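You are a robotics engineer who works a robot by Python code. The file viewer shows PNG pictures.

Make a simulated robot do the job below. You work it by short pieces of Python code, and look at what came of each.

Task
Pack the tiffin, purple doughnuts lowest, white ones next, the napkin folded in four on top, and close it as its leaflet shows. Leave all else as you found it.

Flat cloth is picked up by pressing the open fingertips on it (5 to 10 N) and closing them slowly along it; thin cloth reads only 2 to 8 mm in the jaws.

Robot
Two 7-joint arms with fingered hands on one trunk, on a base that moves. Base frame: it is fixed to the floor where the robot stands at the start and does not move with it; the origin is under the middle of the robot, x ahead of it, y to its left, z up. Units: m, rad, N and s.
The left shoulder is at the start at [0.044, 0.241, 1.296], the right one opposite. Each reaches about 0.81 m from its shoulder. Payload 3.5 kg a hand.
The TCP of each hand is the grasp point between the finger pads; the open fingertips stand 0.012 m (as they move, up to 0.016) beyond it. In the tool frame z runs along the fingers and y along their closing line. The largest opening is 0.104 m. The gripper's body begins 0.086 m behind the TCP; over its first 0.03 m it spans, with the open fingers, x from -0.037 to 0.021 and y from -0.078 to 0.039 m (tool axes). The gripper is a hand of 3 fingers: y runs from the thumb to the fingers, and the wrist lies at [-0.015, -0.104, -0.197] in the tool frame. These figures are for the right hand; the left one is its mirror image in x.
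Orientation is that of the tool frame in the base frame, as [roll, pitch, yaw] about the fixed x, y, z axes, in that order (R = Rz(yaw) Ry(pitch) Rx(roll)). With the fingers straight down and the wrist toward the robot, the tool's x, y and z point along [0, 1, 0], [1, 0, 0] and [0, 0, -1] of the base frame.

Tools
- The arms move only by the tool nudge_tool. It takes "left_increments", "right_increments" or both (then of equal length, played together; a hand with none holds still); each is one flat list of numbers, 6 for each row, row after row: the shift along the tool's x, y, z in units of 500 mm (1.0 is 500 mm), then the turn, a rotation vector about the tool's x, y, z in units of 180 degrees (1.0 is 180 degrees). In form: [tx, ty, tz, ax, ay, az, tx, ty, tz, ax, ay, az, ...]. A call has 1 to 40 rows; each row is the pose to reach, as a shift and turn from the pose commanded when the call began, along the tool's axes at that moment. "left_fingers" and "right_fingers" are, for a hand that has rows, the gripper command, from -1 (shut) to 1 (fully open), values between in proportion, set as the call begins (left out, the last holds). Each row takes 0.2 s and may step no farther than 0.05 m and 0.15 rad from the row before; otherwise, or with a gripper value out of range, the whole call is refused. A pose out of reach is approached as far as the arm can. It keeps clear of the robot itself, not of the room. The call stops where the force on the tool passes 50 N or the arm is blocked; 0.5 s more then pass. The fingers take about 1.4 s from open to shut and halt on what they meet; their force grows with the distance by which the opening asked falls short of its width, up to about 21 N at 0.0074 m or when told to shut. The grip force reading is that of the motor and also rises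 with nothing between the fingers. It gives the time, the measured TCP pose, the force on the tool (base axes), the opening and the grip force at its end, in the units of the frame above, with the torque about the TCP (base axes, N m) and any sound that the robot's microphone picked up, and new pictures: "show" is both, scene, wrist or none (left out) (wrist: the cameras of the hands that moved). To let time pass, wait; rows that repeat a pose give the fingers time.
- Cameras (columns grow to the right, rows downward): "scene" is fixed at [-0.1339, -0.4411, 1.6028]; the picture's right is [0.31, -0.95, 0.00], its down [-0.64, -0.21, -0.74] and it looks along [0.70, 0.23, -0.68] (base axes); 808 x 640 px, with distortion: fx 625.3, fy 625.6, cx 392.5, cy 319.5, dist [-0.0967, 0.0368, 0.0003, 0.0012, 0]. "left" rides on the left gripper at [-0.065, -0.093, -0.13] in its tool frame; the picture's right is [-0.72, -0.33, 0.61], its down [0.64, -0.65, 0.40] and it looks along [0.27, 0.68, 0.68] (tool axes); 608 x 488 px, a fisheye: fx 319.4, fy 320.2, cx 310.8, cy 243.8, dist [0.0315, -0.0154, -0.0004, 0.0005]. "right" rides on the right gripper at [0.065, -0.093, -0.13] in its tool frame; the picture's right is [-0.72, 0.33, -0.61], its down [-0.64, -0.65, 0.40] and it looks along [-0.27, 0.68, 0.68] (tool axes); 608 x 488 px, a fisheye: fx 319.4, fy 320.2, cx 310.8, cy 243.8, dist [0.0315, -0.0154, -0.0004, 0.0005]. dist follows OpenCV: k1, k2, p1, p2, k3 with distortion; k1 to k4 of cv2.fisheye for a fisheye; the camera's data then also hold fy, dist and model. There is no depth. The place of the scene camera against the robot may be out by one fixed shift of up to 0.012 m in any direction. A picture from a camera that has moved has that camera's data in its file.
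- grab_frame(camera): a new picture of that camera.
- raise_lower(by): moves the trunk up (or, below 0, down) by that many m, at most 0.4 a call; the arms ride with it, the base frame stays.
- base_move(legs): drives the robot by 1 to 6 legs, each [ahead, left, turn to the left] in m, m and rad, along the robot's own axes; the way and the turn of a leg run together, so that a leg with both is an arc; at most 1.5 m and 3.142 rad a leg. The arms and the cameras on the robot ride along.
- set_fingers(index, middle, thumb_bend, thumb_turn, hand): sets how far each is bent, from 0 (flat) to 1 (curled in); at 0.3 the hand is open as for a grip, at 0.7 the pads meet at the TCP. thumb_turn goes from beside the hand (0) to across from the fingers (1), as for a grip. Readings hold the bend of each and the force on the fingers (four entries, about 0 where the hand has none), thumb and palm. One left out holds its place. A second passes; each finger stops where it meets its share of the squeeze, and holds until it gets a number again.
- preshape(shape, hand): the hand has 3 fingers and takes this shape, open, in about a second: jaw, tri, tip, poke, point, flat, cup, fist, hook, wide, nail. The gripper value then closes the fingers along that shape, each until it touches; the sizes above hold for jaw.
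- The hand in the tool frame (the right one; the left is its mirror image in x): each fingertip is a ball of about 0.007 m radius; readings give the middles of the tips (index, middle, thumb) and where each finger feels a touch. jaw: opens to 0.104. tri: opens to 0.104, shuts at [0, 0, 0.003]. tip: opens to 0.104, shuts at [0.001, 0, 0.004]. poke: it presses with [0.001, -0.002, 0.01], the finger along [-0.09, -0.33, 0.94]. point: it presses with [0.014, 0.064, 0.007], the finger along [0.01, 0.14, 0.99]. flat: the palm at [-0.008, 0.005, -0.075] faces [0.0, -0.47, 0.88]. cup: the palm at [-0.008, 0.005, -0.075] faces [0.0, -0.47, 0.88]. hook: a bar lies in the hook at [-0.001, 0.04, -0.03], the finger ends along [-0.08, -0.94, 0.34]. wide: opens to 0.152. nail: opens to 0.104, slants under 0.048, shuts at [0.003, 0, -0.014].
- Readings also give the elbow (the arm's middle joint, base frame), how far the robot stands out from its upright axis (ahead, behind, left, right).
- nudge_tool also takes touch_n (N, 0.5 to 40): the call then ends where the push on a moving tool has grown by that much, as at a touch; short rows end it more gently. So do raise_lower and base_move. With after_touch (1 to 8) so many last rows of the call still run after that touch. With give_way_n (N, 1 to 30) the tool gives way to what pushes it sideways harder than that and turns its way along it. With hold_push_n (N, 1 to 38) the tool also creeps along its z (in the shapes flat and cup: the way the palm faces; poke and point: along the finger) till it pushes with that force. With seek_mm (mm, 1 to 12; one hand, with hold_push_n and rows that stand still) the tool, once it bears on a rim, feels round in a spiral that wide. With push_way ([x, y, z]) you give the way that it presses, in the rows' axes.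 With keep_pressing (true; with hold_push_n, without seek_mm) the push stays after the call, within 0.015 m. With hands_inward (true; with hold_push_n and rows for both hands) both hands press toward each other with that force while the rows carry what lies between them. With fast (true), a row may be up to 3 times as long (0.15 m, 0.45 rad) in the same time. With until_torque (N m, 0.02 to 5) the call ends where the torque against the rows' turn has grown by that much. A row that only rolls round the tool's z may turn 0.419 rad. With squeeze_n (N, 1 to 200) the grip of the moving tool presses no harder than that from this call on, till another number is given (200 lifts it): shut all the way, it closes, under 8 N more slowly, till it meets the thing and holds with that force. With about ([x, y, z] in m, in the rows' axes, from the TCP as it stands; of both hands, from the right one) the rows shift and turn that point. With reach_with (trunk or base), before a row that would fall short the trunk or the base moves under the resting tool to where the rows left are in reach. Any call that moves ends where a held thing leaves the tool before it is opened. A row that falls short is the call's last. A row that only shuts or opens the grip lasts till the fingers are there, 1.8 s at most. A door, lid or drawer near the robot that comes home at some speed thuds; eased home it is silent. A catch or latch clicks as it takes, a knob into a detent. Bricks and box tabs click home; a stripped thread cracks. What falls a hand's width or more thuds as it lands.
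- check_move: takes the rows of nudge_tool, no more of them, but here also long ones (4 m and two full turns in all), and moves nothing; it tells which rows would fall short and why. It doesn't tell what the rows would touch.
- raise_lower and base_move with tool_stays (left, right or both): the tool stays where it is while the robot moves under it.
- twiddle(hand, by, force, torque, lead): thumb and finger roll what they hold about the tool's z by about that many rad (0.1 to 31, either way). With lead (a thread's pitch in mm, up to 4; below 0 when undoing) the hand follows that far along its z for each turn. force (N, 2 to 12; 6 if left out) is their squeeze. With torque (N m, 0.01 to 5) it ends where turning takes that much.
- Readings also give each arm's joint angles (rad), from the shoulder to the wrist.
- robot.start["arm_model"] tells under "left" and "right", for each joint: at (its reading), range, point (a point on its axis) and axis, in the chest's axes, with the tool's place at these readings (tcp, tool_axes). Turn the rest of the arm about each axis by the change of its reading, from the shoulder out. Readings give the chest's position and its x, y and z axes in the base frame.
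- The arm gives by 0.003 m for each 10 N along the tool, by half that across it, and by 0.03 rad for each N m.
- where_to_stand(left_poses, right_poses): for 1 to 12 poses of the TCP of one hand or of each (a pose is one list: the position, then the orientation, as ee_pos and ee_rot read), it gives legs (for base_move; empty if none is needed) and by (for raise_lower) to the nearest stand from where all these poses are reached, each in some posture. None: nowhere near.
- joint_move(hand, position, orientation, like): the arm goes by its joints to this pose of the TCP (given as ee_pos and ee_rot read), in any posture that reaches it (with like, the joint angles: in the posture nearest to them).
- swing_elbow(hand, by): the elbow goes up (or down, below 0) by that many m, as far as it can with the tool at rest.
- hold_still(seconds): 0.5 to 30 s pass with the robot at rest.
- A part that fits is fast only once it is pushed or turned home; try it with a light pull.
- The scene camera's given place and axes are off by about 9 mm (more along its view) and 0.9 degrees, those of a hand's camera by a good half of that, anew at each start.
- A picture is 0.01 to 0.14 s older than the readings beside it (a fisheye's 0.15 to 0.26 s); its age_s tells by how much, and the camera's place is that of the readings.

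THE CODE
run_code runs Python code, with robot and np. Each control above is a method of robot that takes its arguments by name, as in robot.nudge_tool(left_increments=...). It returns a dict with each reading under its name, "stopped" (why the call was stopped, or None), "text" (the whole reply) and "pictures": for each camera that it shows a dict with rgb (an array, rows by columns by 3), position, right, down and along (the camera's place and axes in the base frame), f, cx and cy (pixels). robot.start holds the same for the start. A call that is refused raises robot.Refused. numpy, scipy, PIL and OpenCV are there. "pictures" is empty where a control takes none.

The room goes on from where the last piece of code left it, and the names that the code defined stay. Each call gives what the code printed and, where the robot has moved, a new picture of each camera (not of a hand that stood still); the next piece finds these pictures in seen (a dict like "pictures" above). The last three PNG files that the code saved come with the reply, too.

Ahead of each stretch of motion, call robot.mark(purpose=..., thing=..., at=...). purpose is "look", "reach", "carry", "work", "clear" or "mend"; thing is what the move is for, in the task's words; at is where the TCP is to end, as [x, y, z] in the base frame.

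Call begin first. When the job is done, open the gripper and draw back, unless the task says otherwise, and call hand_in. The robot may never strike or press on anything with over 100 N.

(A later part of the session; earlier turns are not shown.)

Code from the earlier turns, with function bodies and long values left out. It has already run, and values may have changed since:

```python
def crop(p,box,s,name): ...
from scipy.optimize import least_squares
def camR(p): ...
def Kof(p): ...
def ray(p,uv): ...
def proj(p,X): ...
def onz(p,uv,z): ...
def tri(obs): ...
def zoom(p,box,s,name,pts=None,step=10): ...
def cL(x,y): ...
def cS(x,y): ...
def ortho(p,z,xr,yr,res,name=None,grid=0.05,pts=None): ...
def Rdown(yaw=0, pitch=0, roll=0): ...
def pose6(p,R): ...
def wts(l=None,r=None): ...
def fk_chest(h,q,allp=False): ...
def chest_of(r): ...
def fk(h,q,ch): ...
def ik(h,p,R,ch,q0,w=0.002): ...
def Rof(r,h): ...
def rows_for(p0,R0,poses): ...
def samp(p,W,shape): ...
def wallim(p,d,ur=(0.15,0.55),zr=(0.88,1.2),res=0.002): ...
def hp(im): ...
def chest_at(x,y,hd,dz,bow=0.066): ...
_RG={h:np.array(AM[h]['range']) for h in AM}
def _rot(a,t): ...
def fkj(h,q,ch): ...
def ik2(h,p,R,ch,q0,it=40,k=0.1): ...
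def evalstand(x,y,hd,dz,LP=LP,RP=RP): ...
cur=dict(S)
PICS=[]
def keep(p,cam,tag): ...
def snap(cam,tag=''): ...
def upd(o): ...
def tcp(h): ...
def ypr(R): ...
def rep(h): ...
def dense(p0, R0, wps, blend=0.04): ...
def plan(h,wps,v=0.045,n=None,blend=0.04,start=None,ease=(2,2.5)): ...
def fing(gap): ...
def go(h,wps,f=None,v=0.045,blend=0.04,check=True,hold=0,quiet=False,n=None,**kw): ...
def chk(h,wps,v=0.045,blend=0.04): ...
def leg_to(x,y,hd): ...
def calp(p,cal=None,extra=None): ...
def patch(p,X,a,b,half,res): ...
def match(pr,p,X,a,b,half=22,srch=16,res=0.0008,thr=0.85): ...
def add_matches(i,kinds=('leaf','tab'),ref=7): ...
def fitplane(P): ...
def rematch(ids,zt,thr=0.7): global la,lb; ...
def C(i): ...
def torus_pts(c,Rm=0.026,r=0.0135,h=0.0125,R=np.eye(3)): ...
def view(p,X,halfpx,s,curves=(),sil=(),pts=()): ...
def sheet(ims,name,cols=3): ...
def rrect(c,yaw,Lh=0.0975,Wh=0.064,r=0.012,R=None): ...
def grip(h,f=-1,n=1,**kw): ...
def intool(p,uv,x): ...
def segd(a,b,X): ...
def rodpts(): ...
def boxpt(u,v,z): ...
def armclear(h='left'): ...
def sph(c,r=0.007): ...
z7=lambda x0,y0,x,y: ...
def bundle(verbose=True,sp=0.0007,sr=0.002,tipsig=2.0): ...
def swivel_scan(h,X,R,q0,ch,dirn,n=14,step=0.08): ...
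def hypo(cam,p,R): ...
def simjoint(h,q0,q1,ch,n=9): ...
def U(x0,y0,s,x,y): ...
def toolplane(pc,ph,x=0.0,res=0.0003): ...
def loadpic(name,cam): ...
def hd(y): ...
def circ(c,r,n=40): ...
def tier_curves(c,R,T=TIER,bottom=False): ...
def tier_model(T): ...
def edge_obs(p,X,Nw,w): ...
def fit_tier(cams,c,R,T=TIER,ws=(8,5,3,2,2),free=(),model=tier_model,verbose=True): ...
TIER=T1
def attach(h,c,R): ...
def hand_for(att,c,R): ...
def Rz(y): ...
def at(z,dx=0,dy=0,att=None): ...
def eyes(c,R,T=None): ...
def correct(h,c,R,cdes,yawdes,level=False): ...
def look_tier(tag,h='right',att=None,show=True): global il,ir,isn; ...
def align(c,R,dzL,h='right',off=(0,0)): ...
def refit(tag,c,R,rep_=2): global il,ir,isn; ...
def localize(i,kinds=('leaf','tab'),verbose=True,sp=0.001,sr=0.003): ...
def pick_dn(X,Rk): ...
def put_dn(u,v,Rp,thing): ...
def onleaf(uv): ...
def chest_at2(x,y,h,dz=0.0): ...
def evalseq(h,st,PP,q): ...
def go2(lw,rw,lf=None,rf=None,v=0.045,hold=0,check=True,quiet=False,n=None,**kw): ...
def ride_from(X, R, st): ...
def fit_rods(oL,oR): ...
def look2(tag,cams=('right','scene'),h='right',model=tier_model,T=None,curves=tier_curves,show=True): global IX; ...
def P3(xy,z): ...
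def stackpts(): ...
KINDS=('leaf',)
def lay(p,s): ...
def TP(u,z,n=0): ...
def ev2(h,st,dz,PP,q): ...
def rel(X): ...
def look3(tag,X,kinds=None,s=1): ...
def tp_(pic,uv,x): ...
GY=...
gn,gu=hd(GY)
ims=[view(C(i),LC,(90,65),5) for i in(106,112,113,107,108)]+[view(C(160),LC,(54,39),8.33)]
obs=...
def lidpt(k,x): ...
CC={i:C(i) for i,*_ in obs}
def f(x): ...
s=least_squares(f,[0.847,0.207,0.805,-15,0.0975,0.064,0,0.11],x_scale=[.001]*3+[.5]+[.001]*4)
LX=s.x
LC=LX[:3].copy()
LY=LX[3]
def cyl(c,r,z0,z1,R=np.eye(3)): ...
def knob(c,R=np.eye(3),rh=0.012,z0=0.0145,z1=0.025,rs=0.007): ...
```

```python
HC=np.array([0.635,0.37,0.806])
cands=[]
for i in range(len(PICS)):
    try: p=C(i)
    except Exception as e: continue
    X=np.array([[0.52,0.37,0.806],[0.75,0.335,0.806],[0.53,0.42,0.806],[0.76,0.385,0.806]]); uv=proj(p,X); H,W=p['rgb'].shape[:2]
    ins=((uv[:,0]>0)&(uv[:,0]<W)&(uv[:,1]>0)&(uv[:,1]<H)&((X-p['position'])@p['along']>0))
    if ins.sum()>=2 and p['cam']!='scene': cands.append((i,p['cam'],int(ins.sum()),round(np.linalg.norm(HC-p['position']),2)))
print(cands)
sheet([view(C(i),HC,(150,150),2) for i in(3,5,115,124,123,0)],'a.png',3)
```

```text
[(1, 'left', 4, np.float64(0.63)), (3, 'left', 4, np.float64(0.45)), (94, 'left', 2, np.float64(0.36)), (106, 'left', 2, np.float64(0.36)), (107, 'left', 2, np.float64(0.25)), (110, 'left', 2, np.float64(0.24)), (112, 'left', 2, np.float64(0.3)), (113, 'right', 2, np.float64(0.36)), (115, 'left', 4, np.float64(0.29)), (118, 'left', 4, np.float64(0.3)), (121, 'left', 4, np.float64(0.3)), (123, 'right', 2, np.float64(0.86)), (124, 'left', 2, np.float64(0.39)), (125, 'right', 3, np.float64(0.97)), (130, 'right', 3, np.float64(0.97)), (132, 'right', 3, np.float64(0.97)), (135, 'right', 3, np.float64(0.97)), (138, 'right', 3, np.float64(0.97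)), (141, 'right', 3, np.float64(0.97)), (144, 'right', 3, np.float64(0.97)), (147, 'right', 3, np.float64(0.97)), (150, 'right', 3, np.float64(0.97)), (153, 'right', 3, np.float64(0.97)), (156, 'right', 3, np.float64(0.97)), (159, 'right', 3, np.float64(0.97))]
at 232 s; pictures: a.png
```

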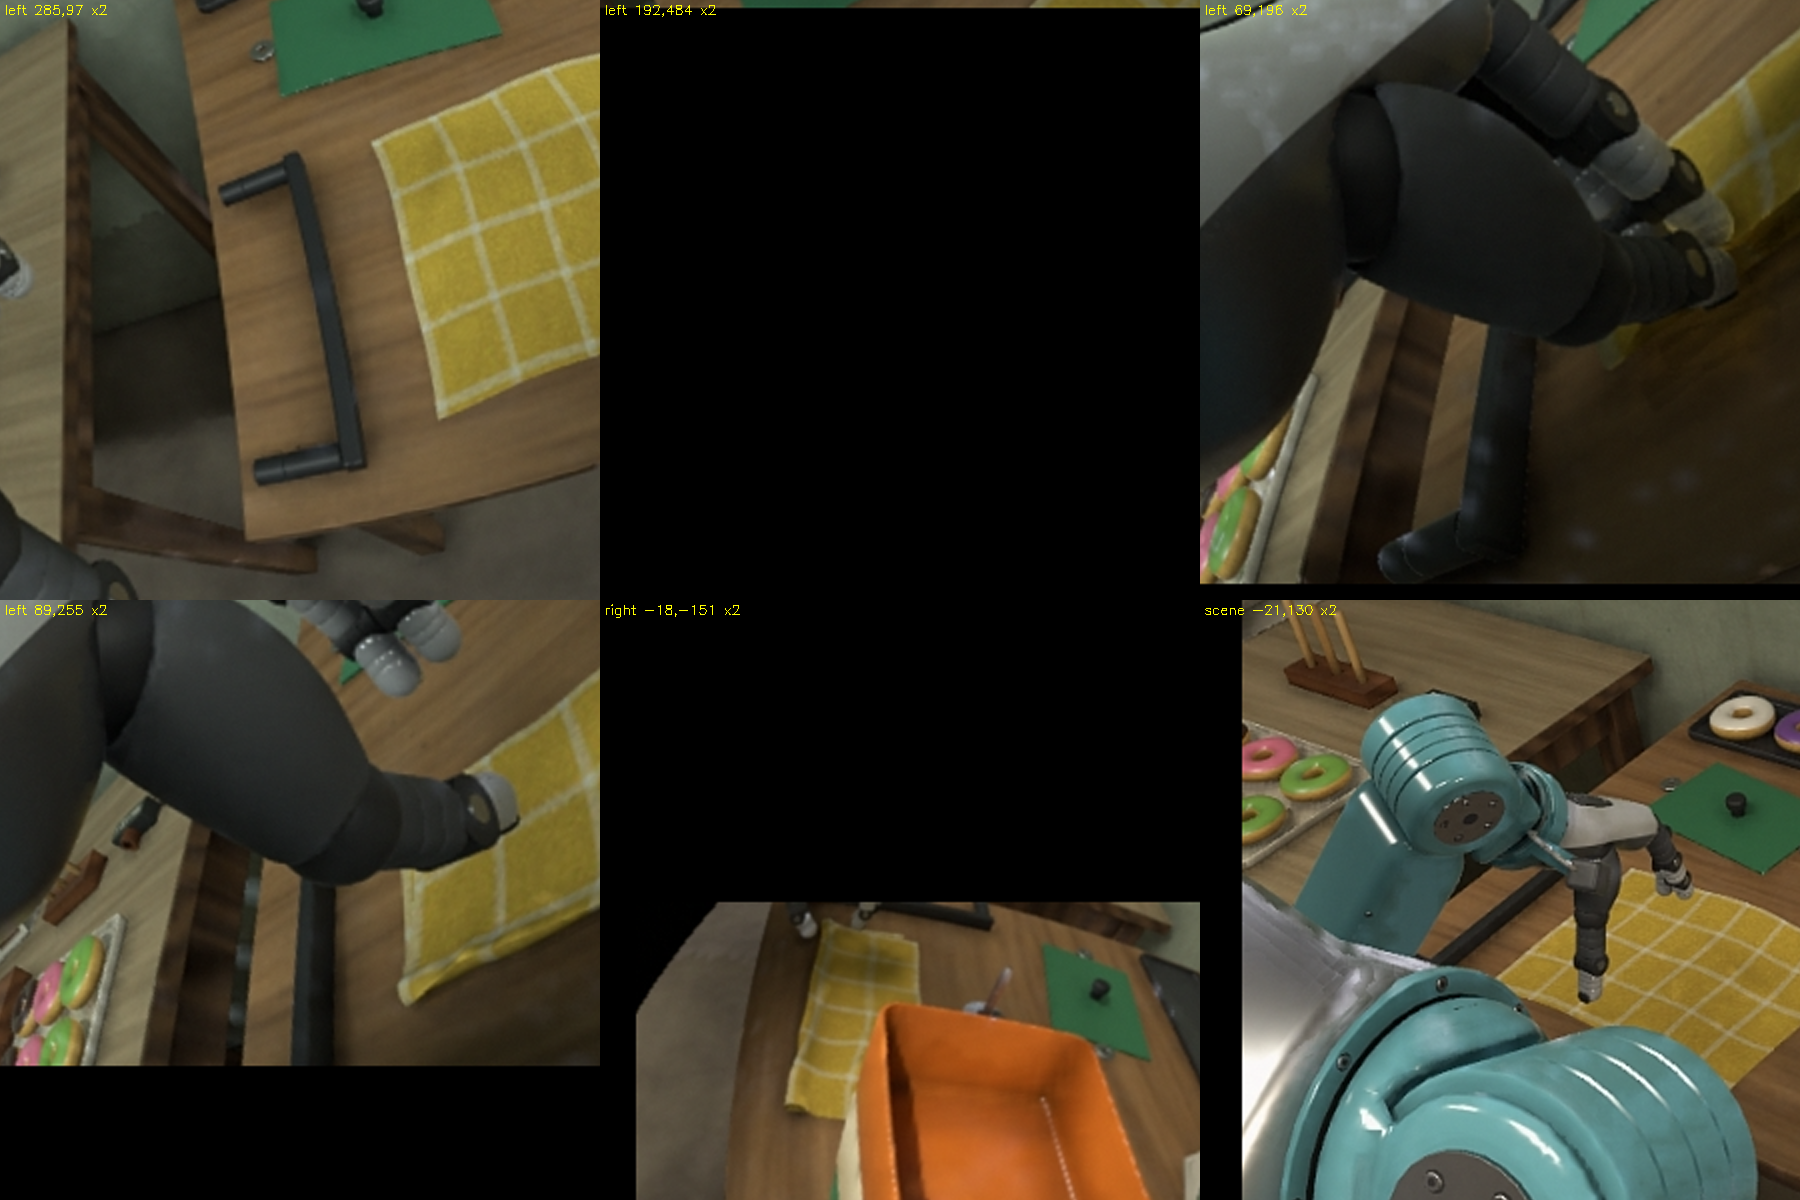

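```python
HD=dict(L=0.118,t=0.010,w=0.016,pr=0.007,pl=0.052,e=0.11)
# handle frame: origin = bar centre, y along the bar, -z along the posts (as mounted), x across
def handle_parts(c,R,H=None):
    H=H or HD
    box=np.array([[a*H['w']/2,b*H['L'],d*H['t']/2] for a in(-1,1) for b in(-1,1) for d in(-1,1)])
    parts=[box]+[cyl((0,s*H['e'],0),H['pr'],-H['t']/2,-H['t']/2-H['pl']) for s in(1,-1)]
    return [np.array(c)+P@R.T for P in parts]
def Rlie(yaw):
    n,u=hd(yaw); return np.c_[np.cross(n,-u),n,-u]
hc=np.array([0.633,0.352,0.806]); hy=-8.6
S=handle_parts(hc,Rlie(hy)); E1=hc+0.11*hd(hy)[0]+0.025*hd(hy)[1]; E0=hc-0.11*hd(hy)[0]+0.025*hd(hy)[1]
def hsheet(S):
    sheet([view(C(3),E1,(36,36),8.5,sil=S),view(C(3),E0,(36,36),8.5,sil=S),view(C(115),E0,(60,60),5.1,sil=S),view(C(112),E1,(45,45),6.8,sil=S),view(C(122),E1,(22,22),13.9,sil=S),view(C(113),E1,(36,36),8.5,sil=S)],'a.png',3)
hsheet(S)
ortho(C(3),0.806,(0.46,0.80),(0.28,0.48),0.0003,'o.png',grid=0.02)
```

```text
at 232 s; pictures: a.png, o.png
```

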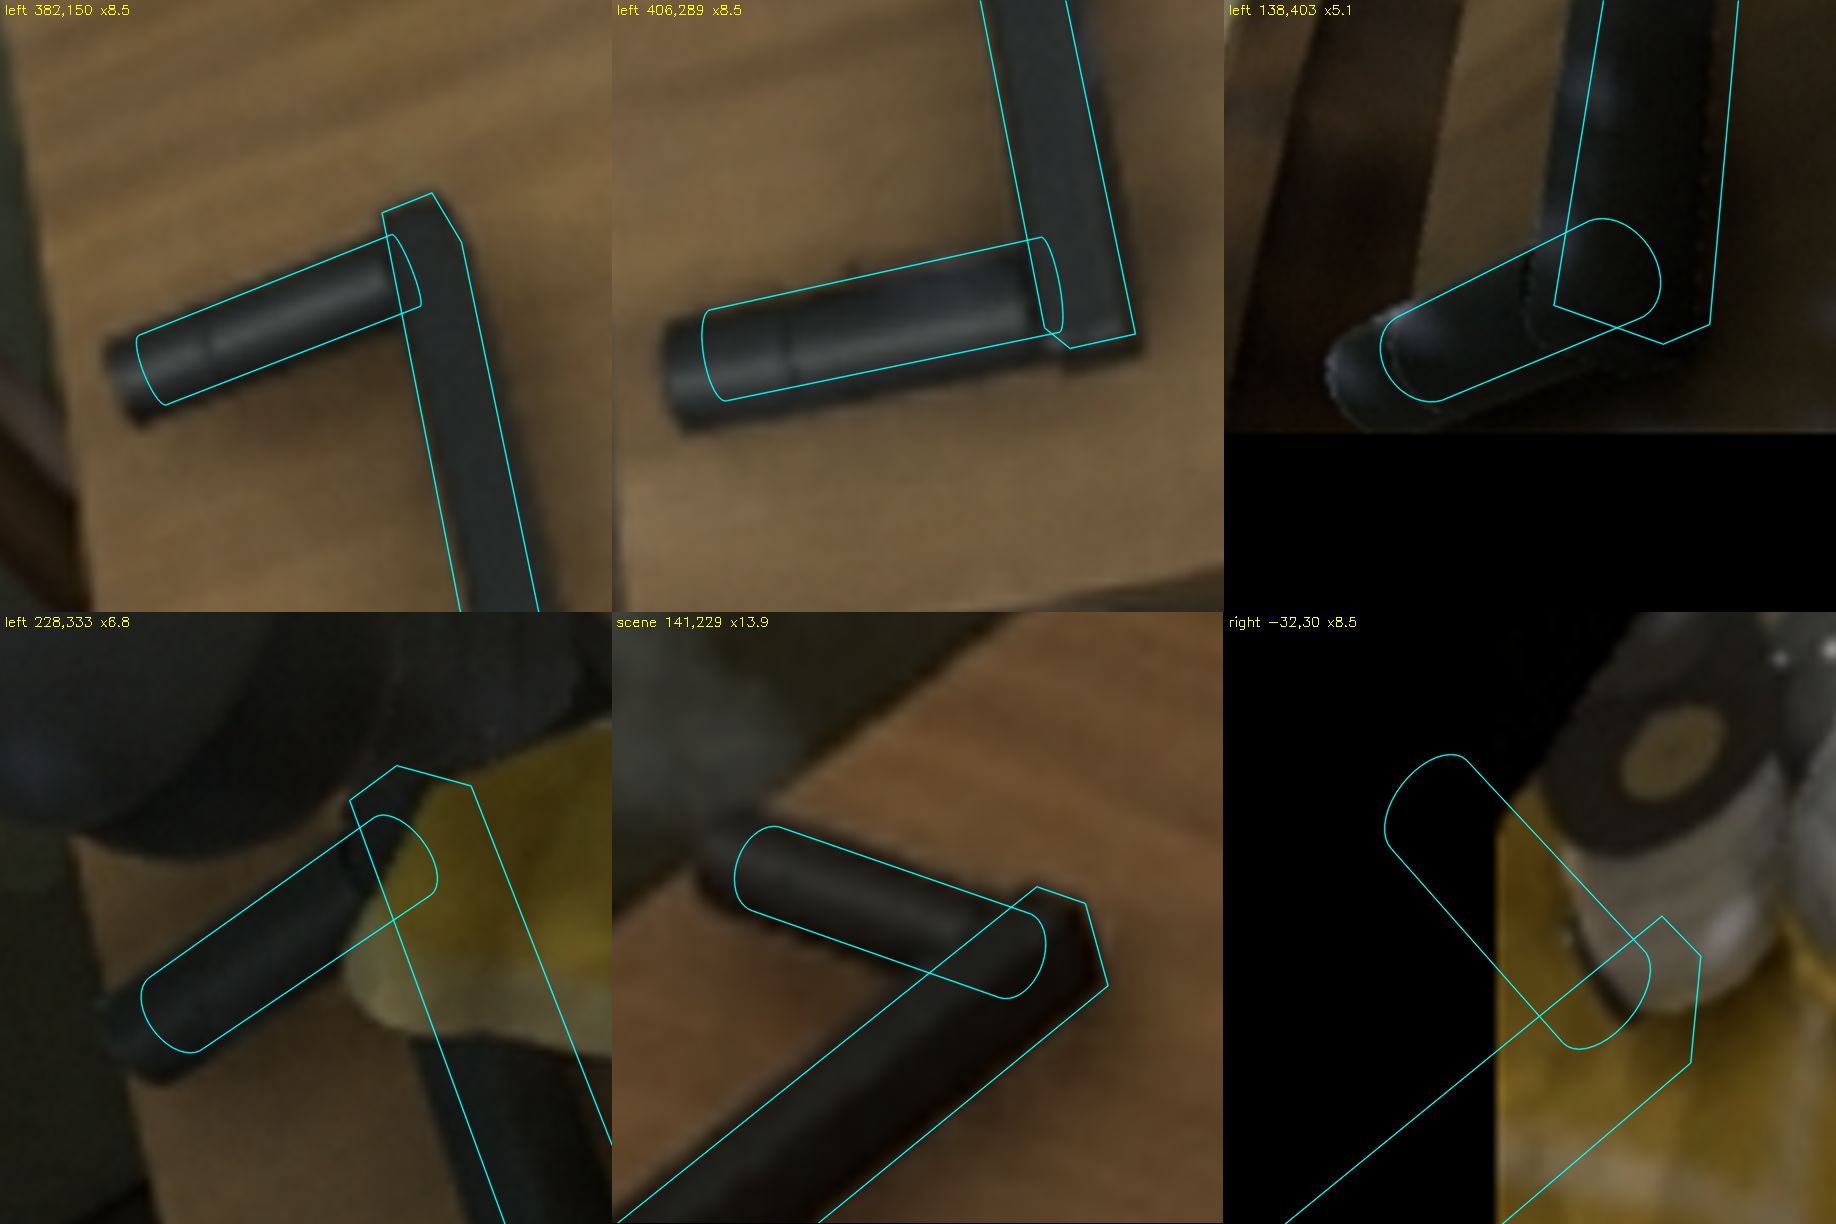

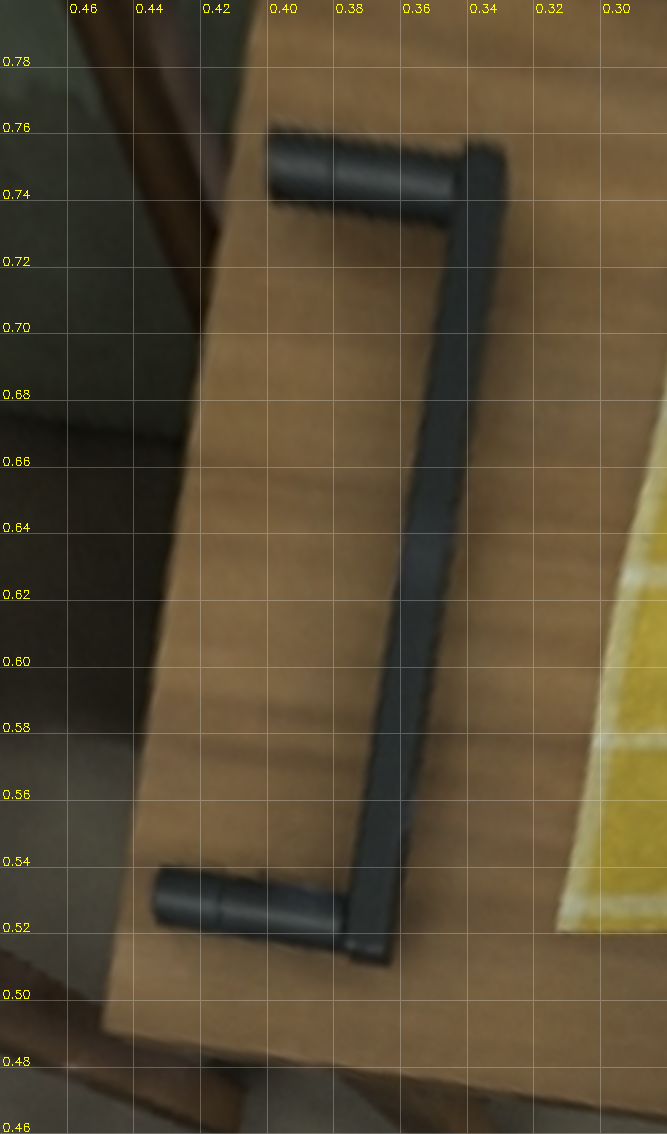

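```python
HD=dict(L=0.119,t=0.0115,w=0.017,pr=0.008,pl=0.058,e=0.11); hc=np.array([0.631,0.3535,0.8065]); hy=-9.0
am=robot.start['arm_model']; print([ (j['range']) for j in am['left']['joints']] if 'joints' in am['left'] else am['left'].keys())
```

```text
dict_keys(['at', 'range', 'point', 'axis', 'slides', 'tcp', 'tool_axes'])
at 232 s; pictures: none, as the robot has not moved
```

```python
print(_RG['left'].round(2))
rng=np.random.default_rng(0)
def best(h,p,R,ch,tries=10,q0=None):
    rg=_RG[h]; out=[]
    for t in range(tries):
        q=q0 if (t==0 and q0 is not None) else rg[:,0]+(rg[:,1]-rg[:,0])*(0.15+0.7*rng.random(7))
        q,e,m,P=ik2(h,p,R,ch,q,it=50,k=0.15); a,B,_,_=fkj(h,q,ch)
        if e<0.002 and np.linalg.norm(B-R)<0.03: out.append((m,q,P))
    return sorted(out,key=lambda x:-x[0])
ez=np.array([0,0,1.]); XB=TP(0,1.055)
RF=np.c_[gu,ez,gn]; RT=np.c_[-gu,-ez,gn]; print(np.linalg.det(RF),np.linalg.det(RT))
for nm,Rh in(('fingers top',RF),('thumb top',RT)):
    for st in[(0.0,0.0,-15),(0.0,-0.1,-10),(-0.03,-0.2,-10),(0.02,-0.05,-35)]:
        for dz in(0.08,-0.07):
            b=best('left',XB,Rh,chest_at2(*st,dz=dz),6)
            print(nm,st,dz,[(round(m,2),q.round(1).tolist(),P[3].round(2).tolist()) for m,q,P in b[:1]])
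```

```text
[[-1.15  2.97]
 [-0.4   2.57]
 [-2.57  2.57]
 [ 0.03  2.51]
 [-2.86  2.86]
 [-2.01  2.01]
 [-3.    3.  ]]
0.9999999999999999 0.9999999999999999
fingers top (0.0, 0.0, -15) 0.08 [(np.float64(0.23), [0.7, -0.2, -1.3, 0.8, -1.8, -1.4, 2.1], [0.25, 0.1, 1.06])]
fingers top (0.0, 0.0, -15) -0.07 [(np.float64(0.4), [0.8, -0.0, -1.2, 1.6, -1.6, -1.3, 1.5], [0.32, 0.13, 0.91])]
fingers top (0.0, -0.1, -10) 0.08 [(np.float64(0.47), [0.5, 0.1, -1.1, 1.2, -1.9, -1.3, 2.1], [0.22, 0.1, 1.03])]
fingers top (0.0, -0.1, -10) -0.07 [(np.float64(0.53), [0.6, 0.1, -1.0, 1.9, -1.7, -1.0, 1.5], [0.26, 0.11, 0.87])]
fingers top (-0.03, -0.2, -10) 0.08 [(np.float64(0.76), [0.5, 0.4, -1.1, 1.4, -1.8, -1.2, 2.2], [0.2, 0.09, 1.04])]
fingers top (-0.03, -0.2, -10) -0.07 [(np.float64(0.48), [0.6, 0.5, -1.0, 2.0, -1.5, -1.0, 1.6], [0.24, 0.11, 0.9])]
fingers top (0.02, -0.05, -35) 0.08 [(np.float64(0.53), [0.1, 0.1, -0.6, 1.5, 1.0, 1.2, -1.2], [0.24, 0.12, 1.0])]
fingers top (0.02, -0.05, -35) -0.07 [(np.float64(0.38), [0.3, 0.3, -0.8, 2.1, 1.4, 1.2, -1.8], [0.32, 0.12, 0.86])]
thumb top (0.0, 0.0, -15) 0.08 [(np.float64(0.34), [1.4, -0.1, -1.7, 1.4, 0.4, -1.5, -1.4], [0.37, 0.1, 1.21])]
thumb top (0.0, 0.0, -15) -0.07 [(np.float64(0.32), [2.1, -0.1, -1.9, 1.7, -2.1, 1.5, 1.9], [0.4, 0.09, 1.24])]
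thumb top (0.0, -0.1, -10) 0.08 [(np.float64(0.23), [1.6, 0.1, -2.0, 1.8, -2.6, 1.4, 2.0], [0.38, 0.08, 1.27])]
thumb top (0.0, -0.1, -10) -0.07 [(np.float64(0.5), [2.1, 0.1, -1.9, 2.0, 0.9, -1.5, -1.2], [0.4, 0.08, 1.25])]
thumb top (-0.03, -0.2, -10) 0.08 [(np.float64(0.56), [1.4, 0.5, -1.7, 2.0, 0.3, -1.4, -1.5], [0.34, 0.1, 1.21])]
thumb top (-0.03, -0.2, -10) -0.07 [(np.float64(0.3), [1.9, 0.5, -1.7, 2.2, -2.4, 1.6, 1.7], [0.38, 0.1, 1.2])]
thumb top (0.02, -0.05, -35) 0.08 [(np.float64(0.31), [1.7, 0.4, -2.1, 2.0, -2.5, 1.7, 2.3], [0.48, 0.03, 1.29])]
thumb top (0.02, -0.05, -35) -0.07 [(np.float64(0.23), [2.2, 0.4, -2.0, 2.3, 1.1, -1.7, -0.9], [0.49, 0.03, 1.27])]
at 232 s; pictures: none, as the robot has not moved
```

```python
st=(0.1215,0.0184,-14.9); ql=np.array(cur['left_joint angles'])
for rel_ in(-25,-35):
  for pit in(0,10):
    LS=[('mid',[0.68,0.05,1.0],Rdown(-70,5,0)),('above',[0.82,0.2,0.9],Rdown(LY+rel_,pit,0)),('knob',[0.854,0.208,0.824],Rdown(LY+rel_,pit,0)),('lift',[0.8,0.17,0.95],Rdown(LY+rel_,pit,0)),('hi',[0.66,0.0,1.05],Rdown(GY+rel_,pit,0)),('over',TP(0,1.045),Rdown(GY+rel_,pit,0)),('set',TP(0,0.995),Rdown(GY+rel_,pit,0)),('off',TP(0,1.07),Rdown(GY+rel_,pit,0))]
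    for dz in(-0.04,-0.08): print(rel_,pit,end=' '); ev2('left',st,dz,LS,ql)
```

```text
-25 0 l (0.1215, 0.0184, -14.9) -0.04 mid e0.000 m0.70 d0.40 | above e0.000 m1.14 d0.51 | knob e0.000 m0.78 d0.56 | lift e0.000 m0.98 d0.48 | hi e0.000 m0.56 d0.37 | over e0.000 m0.47 d0.41 | set e0.000 m0.47 d0.40 | off e0.000 m0.47 d0.41
-25 0 l (0.1215, 0.0184, -14.9) -0.08 mid e0.000 m0.67 d0.40 | above e0.000 m1.07 d0.49 | knob e0.000 m0.97 d0.54 | lift e0.000 m0.91 d0.47 | hi e0.000 m0.56 d0.37 | over e0.000 m0.47 d0.41 | set e0.000 m0.47 d0.40 | off e0.000 m0.47 d0.42
-25 10 l (0.1215, 0.0184, -14.9) -0.04 mid e0.000 m0.70 d0.40 | above e0.000 m1.16 d0.49 | knob e0.000 m0.92 d0.54 | lift e0.000 m0.98 d0.46 | hi e0.000 m0.40 d0.34 | over e0.000 m0.48 d0.38 | set e0.000 m0.49 d0.37 | off e0.000 m0.50 d0.38
-25 10 l (0.1215, 0.0184, -14.9) -0.08 mid e0.000 m0.67 d0.40 | above e0.000 m1.06 d0.47 | knob e0.000 m1.10 d0.52 | lift e0.000 m0.91 d0.44 | hi e0.000 m0.40 d0.33 | over e0.000 m0.50 d0.38 | set e0.000 m0.49 d0.37 | off e0.000 m0.50 d0.38
-35 0 l (0.1215, 0.0184, -14.9) -0.04 mid e0.000 m0.70 d0.40 | above e0.000 m1.06 d0.52 | knob e0.000 m0.56 d0.57 | lift e0.000 m0.92 d0.49 | hi e0.000 m0.59 d0.38 | over e0.000 m0.52 d0.41 | set e0.000 m0.52 d0.40 | off e0.000 m0.52 d0.41
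-35 0 l (0.1215, 0.0184, -14.9) -0.08 mid e0.000 m0.67 d0.40 | above e0.000 m1.00 d0.51 | knob e0.000 m0.82 d0.55 | lift e0.000 m0.86 d0.48 | hi e0.000 m0.59 d0.38 | over e0.000 m0.52 d0.41 | set e0.000 m0.52 d0.40 | off e0.000 m0.52 d0.41
-35 10 l (0.1215, 0.0184, -14.9) -0.04 mid e0.000 m0.70 d0.40 | above e0.000 m1.05 d0.51 | knob e0.000 m0.70 d0.56 | lift e0.000 m1.09 d0.48 | hi e0.000 m0.44 d0.35 | over e0.000 m0.55 d0.37 | set e0.000 m0.54 d0.37 | off e0.000 m0.57 d0.37
-35 10 l (0.1215, 0.0184, -14.9) -0.08 mid e0.000 m0.67 d0.40 | above e0.000 m1.07 d0.49 | knob e0.000 m0.92 d0.54 | lift e0.000 m1.02 d0.47 | hi e0.000 m0.43 d0.34 | over e0.000 m0.55 d0.37 | set e0.000 m0.51 d0.36 | off e0.000 m0.57 d0.38
at 232 s; pictures: none, as the robot has not moved
```

```python
RL=Rdown(LY-27,0,0)
robot.mark(purpose='reach',thing='lid',at=[0.853,0.207,0.824])
go('left',[(np.array([0.60,-0.10,1.06]),Rdown(-85,6,0),0.08),(np.array([0.82,0.195,1.01]),RL)],f=fing(0.05),v=0.048)
upd(robot.raise_lower(by=-0.14)); rep('left'); rep('right'); print(cur['chest position'])
for c in('left','right','scene'): snap(c,'above lid')
n0=len(PICS)-3; print(n0)
for i in(n0,n0+1): localize(i,kinds=KINDS)
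LID=dict(Lh=0.0973,Wh=0.0635,ez=0.0005,er=0.012,H=0.003)
def lid_curves(c,R,T=None,bottom=False):
    T=T or LID
    cs=[rrect((0,0,0),0,T['Lh'],T['Wh'],0.0005)]+[circ((0,s*0.11,T['ez']),r) for s in(1,-1) for r in(T['er'],0.004)]+[circ((0,0,0.022),0.0105)]
    return [np.array(c)+x@R.T for x in cs]
cv=lid_curves(LC,Rz(LY))
sheet([view(C(n0),(330,250),(220,220),2,curves=cv),view(C(n0),LC+[0,0,0.015],(44,44),10,curves=cv)],'a.png',2)
```

```text
left t=235.2 stop: None | p [0.8224 0.1953 1.0126] ypr [-43.93   0.09   0.17] F [0.7, -0.2, 0.3] M [0.03, -0.03, -0.04] gap 0.0488 grip 0.1 ff [0.0, 0.0, 0.1, 0.1, 0.0, 0.0] elbow [0.4963, 0.3689, 1.2579] q [ 1.48  0.79 -1.58  0.96  1.82 -0.8  -0.46]
    ["left joints allow a turn about the tool's z of: [0.349, -1.92]"]
left t=237.5 stop: None | p [0.8213 0.1952 0.8718] ypr [-43.82  -0.03   0.11] F [0.0, -0.4, 0.2] M [0.03, 0.0, 0.03] gap 0.0488 grip 0.0 ff [0.1, 0.0, 0.0, 0.1, 0.0, 0.0] elbow [0.4985, 0.3822, 1.0424] q [ 1.14  0.83 -0.8   1.24  1.29 -1.08 -0.32]
right t=237.5 stop: None | p [ 0.4766 -0.45    0.9869] ypr [29.86  0.26 -0.29] F [-0.3, 0.2, 0.5] M [-0.03, 0.01, -0.01] gap 0.0355 grip 0.0 ff [0.0, 0.1, 0.1, 0.1, 0.0, 0.0] elbow [0.1272, -0.5321, 1.1] q [ 0.7   1.32 -0.26  1.92  1.67 -1.28 -0.35]
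[0.1794, 0.0027, 1.1567]
161
localize 161 few 2
localize 162 right 79 med 0.11 [ 0.0008  0.0006  0.     -0.0025 -0.0016 -0.0023]
at 238 s; pictures: scene, right, left, a.png
```

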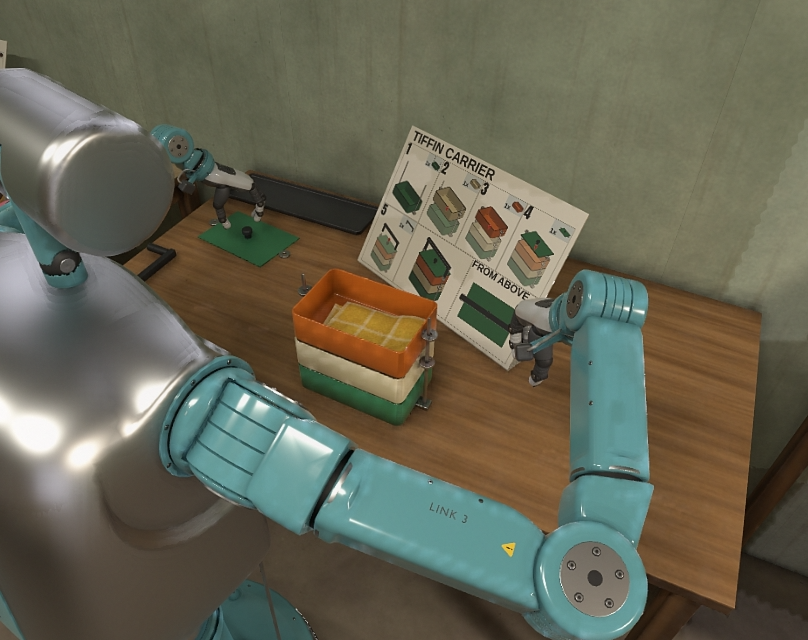

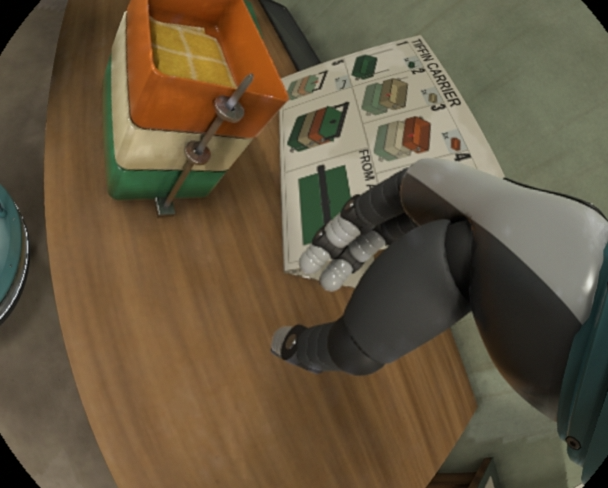

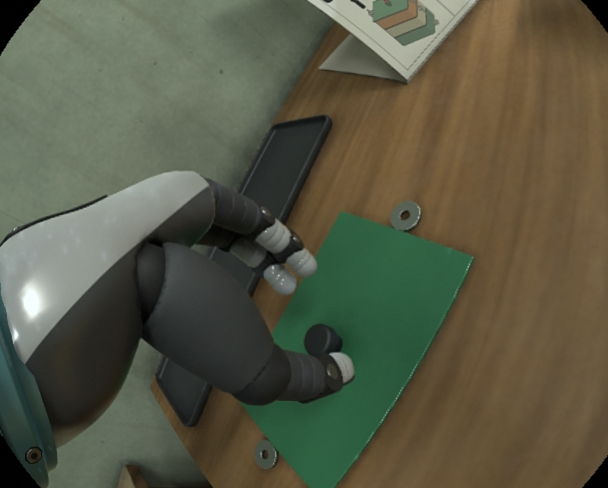

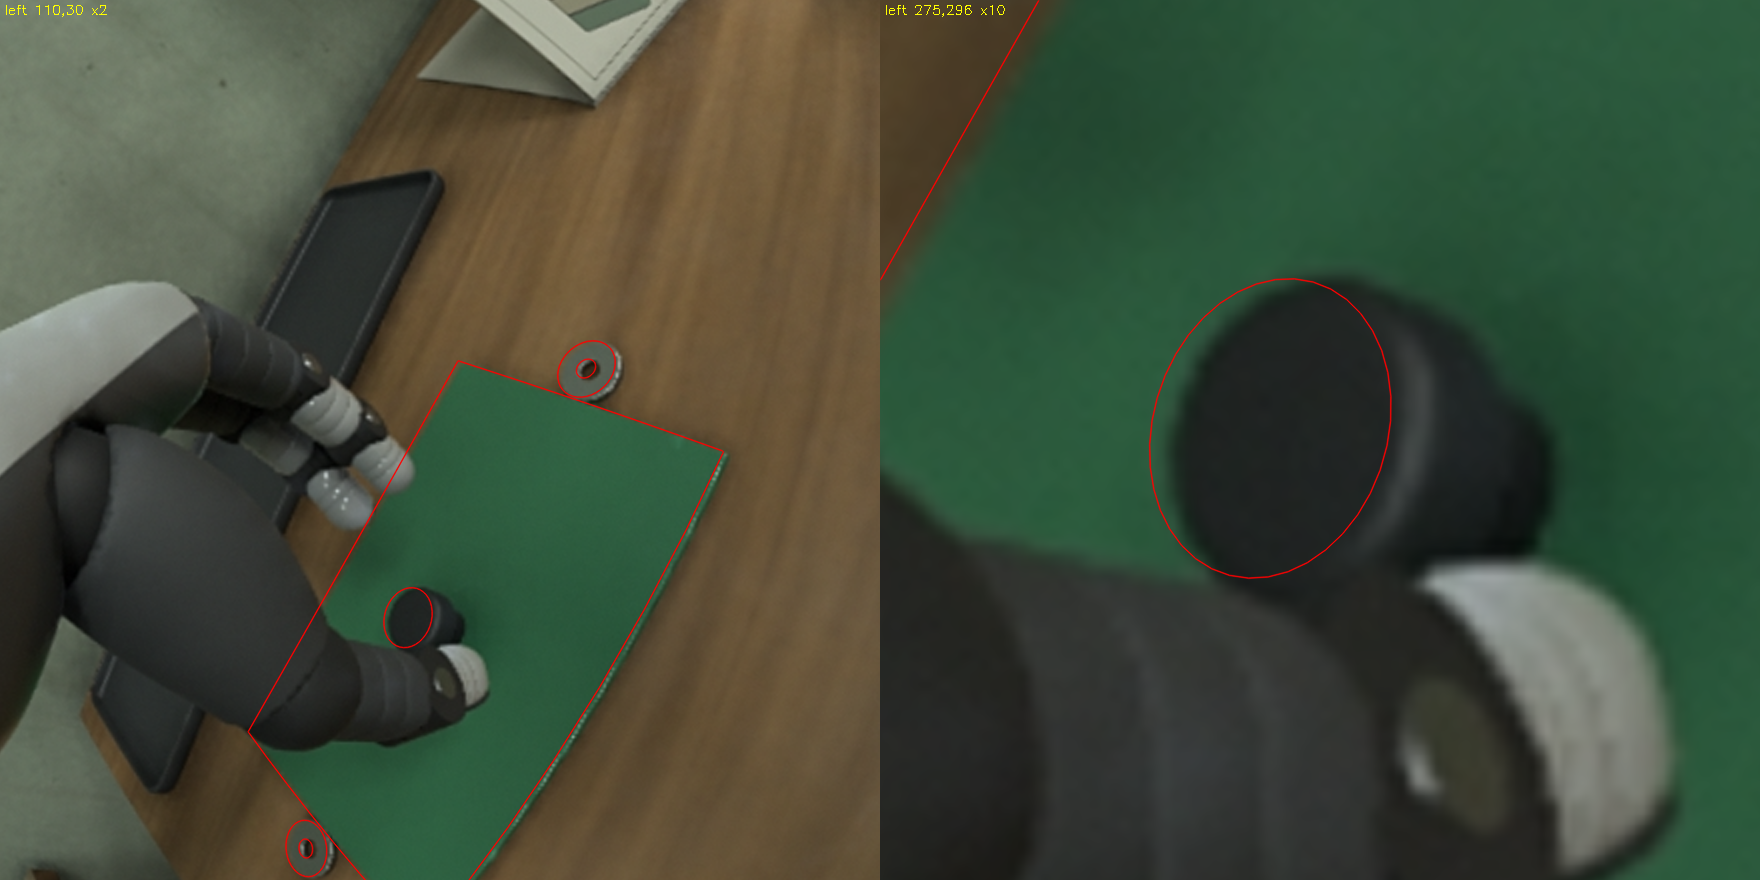

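```python
X=np.r_[LC[:2],0.8228]-0.002*RL[:,0]+np.array([-0.0005,0,0])
go('left',[(X+[0,0,0.03],RL,0.015),(X,RL)],v=0.03,hold=1)
grip('left',-1,n=4,squeeze_n=16); print(cur['left_touch'])
snap('left','lid grip'); i=len(PICS)-1; p,R=tcp('left')
def lid_model(T):
    P=[];N=[];K=[]
    for s in(1,-1):
        for y in np.linspace(-0.09,0.09,30): P.append([s*T['Wh'],y,0]);N.append([s,0,0]);K.append(0)
        for x in np.linspace(-0.058,0.058,20):
            if abs(x)>0.013: P.append([x,s*T['Lh'],0]);N.append([0,s,0]);K.append(0)
        for t in np.linspace(0,2*np.pi,28,endpoint=False):
            n=np.array([np.cos(t),np.sin(t),0])
            if n[1]*s>-0.6: P.append(np.array([0,s*0.11,T['ez']])+T['er']*n);N.append(n);K.append(1)
    return np.array(P),np.array(N,float),np.array(K)
sheet([view(C(i),(330,250),(220,230),2,curves=cv),view(C(i),(310,310),(46,46),10,curves=cv)],'a.png',2)
```

```text
left t=238.9 stop: None | p [0.8515 0.207  0.8214] ypr [-43.99  -0.03   0.23] F [-0.2, 0.0, 0.1] M [0.03, -0.03, 0.01] gap 0.0488 grip 0.0 ff [0.0, 0.0, 0.0, 0.0, 0.0, 0.1] elbow [0.5125, 0.3475, 1.0344] q [ 1.16  0.7  -0.79  0.91  1.32 -1.   -0.57]
    ["left joints allow a turn about the tool's z of: [0.349, -2.094]"]
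left t=241.7 stop: None | p [0.8526 0.2063 0.8219] ypr [-43.99   0.03   0.23] F [-1.5, -1.1, 1.6] M [-0.02, -0.02, -0.03] gap 0.0131 grip 13.8 ff [9.6, 5.2, 0.0, 0.0, 12.5, 0.0] elbow [0.5125, 0.3475, 1.0344] q [ 1.16  0.7  -0.79  0.91  1.32 -1.   -0.56]
    ["left joints allow a turn about the tool's z of: [0.349, -2.094]"]
   tips [[-0.0062, 0.0118, 0.0053], [0.0111, 0.012, 0.0037], [0.0003, -0.0179, 0.0031]]
[[-0.0029, 0.0084, 0.005], [0.0089, 0.0081, 0.0051], [0.0014, -0.0127, 0.0043]]
at 242 s; pictures: scene, left, a.png
```

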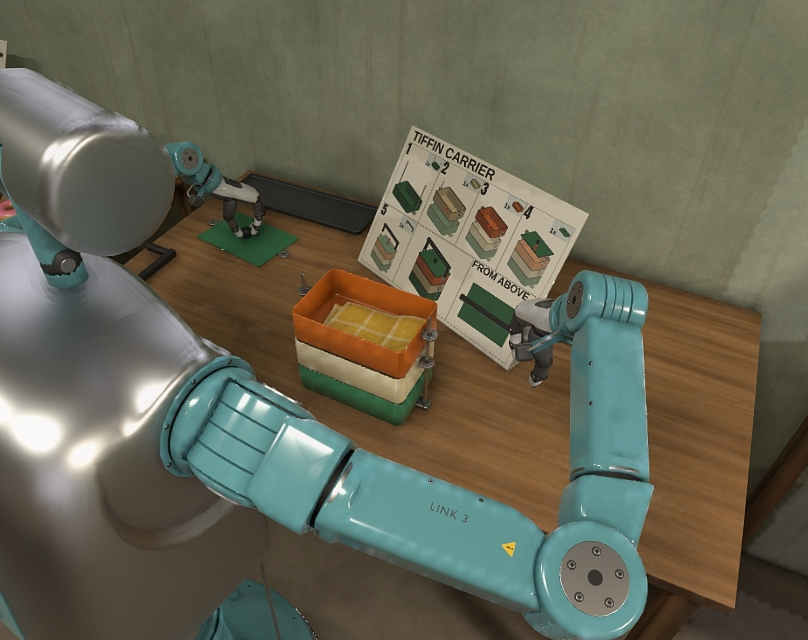

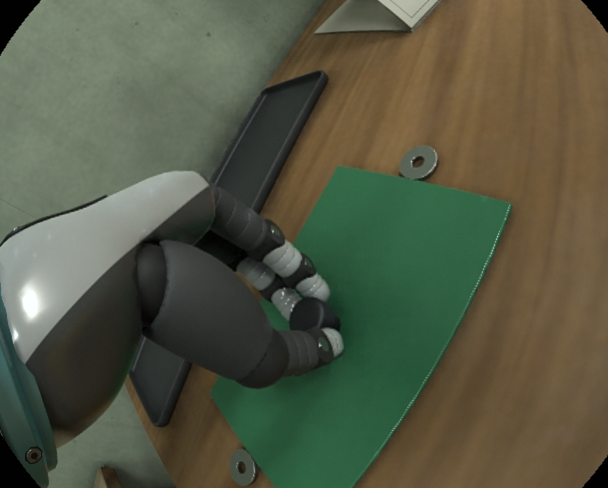

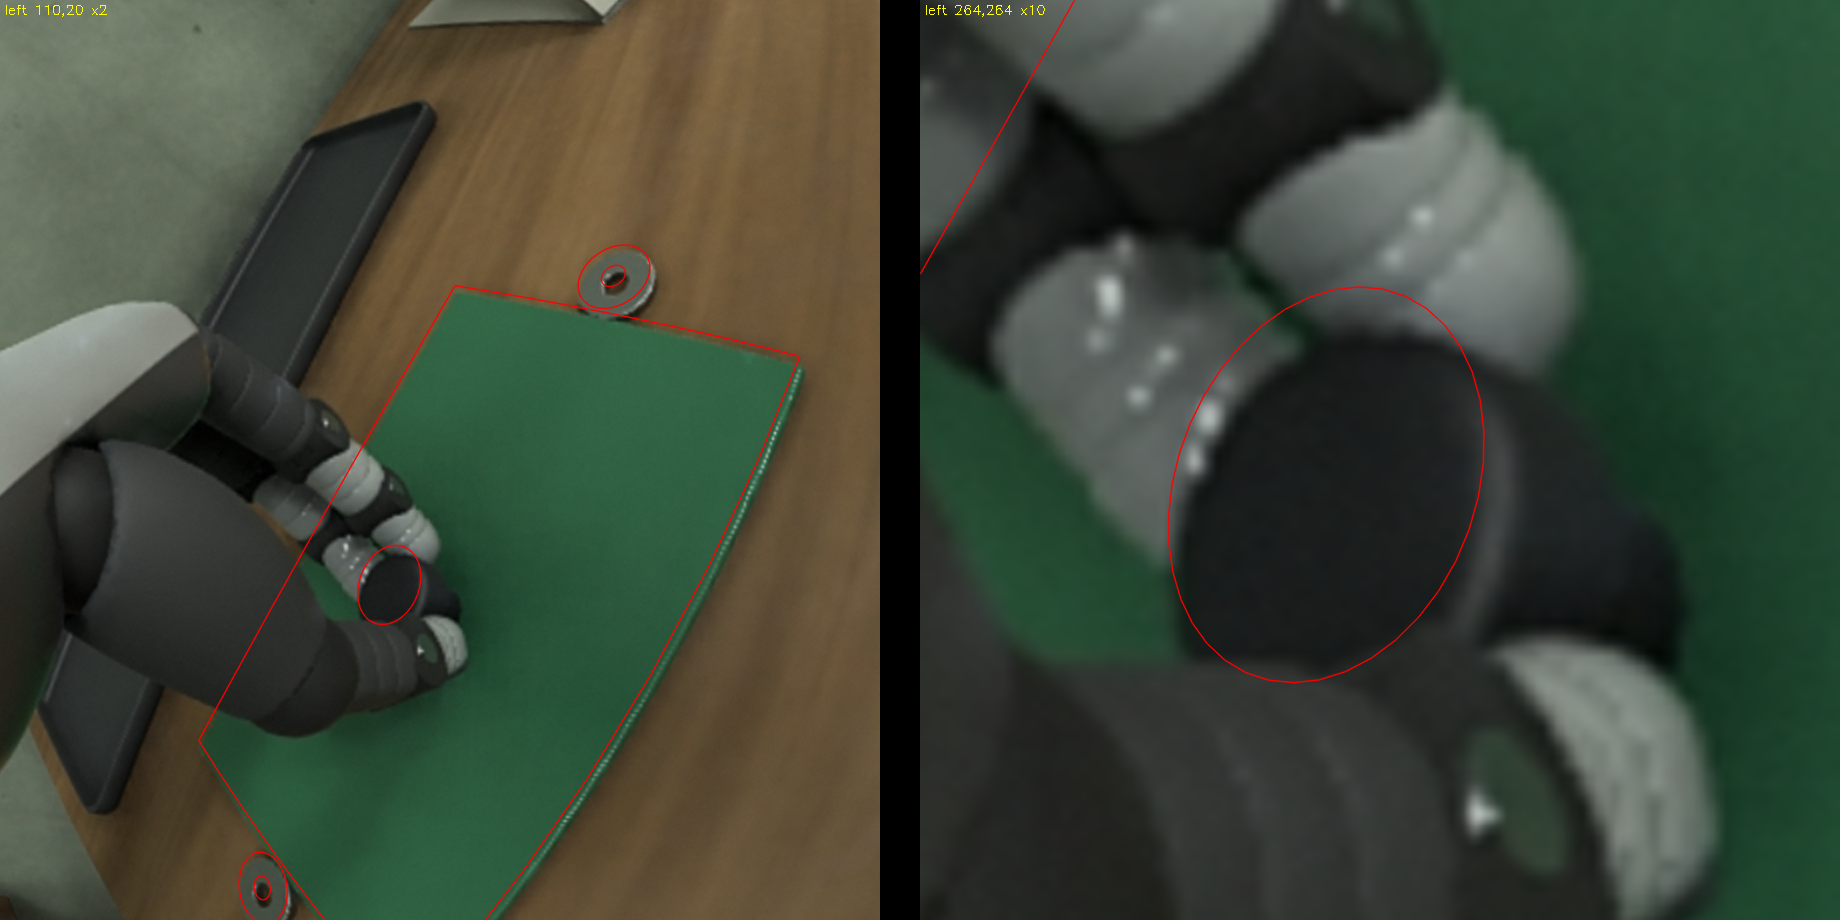

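```python
cL,RLd,_=fit_tier([C(i)],LC,Rz(LY),LID,ws=(8,5,3,2,2),model=lid_model); ATT=attach('left',cL,RLd); print(ATT[0])
robot.mark(purpose='carry',thing='lid',at=list(TP(0,1.05)))
p,R=tcp('left')
go('left',[(p+[0,0,0.04],R,0.025),(np.array([0.74,0.15,0.98]),R)],v=0.035)
snap('left','lid up'); i=len(PICS)-1; p,R=tcp('left'); print(cur['left_touch'])
c1,R1,_=fit_tier([C(i)],p+R@ATT[0],R@ATT[1],LID,ws=(12,8,5,3,2,2),model=lid_model); print(attach('left',c1,R1)[0])
sheet([view(C(i),(330,290),(220,200),2,curves=lid_curves(c1,R1))],'a.png',1)
```

```text
fit c [0.8527 0.2106 0.8028] yaw,pitch,roll [-17.     0.18  -0.23] n [72] med 0.02 {}
[ 0.0031 -0.0029  0.0191]
left t=243.8 stop: None | p [0.7405 0.1516 0.9795] ypr [-43.82  -0.03   0.17] F [0.0, 0.1, -1.4] M [0.0, 0.04, -0.02] gap 0.0127 grip 16.0 ff [9.9, 5.8, 0.1, 0.0, 14.2, 0.0] elbow [0.486, 0.42, 1.0734] q [ 1.2   0.96 -0.74  1.75  1.25 -1.34  0.1 ]
    ["left joints allow a turn about the tool's z of: [1.745, -3.142]"]
[[-0.004, 0.0075, 0.0046], [0.0086, 0.0081, 0.0048], [0.0008, -0.0133, 0.004]]
fit c [0.7388 0.1569 0.9598] yaw,pitch,roll [-17.84  -0.51  -1.23] n [58] med 0.30 {}
[ 0.0026 -0.0049  0.0197]
at 244 s; pictures: scene, left, a.png
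```

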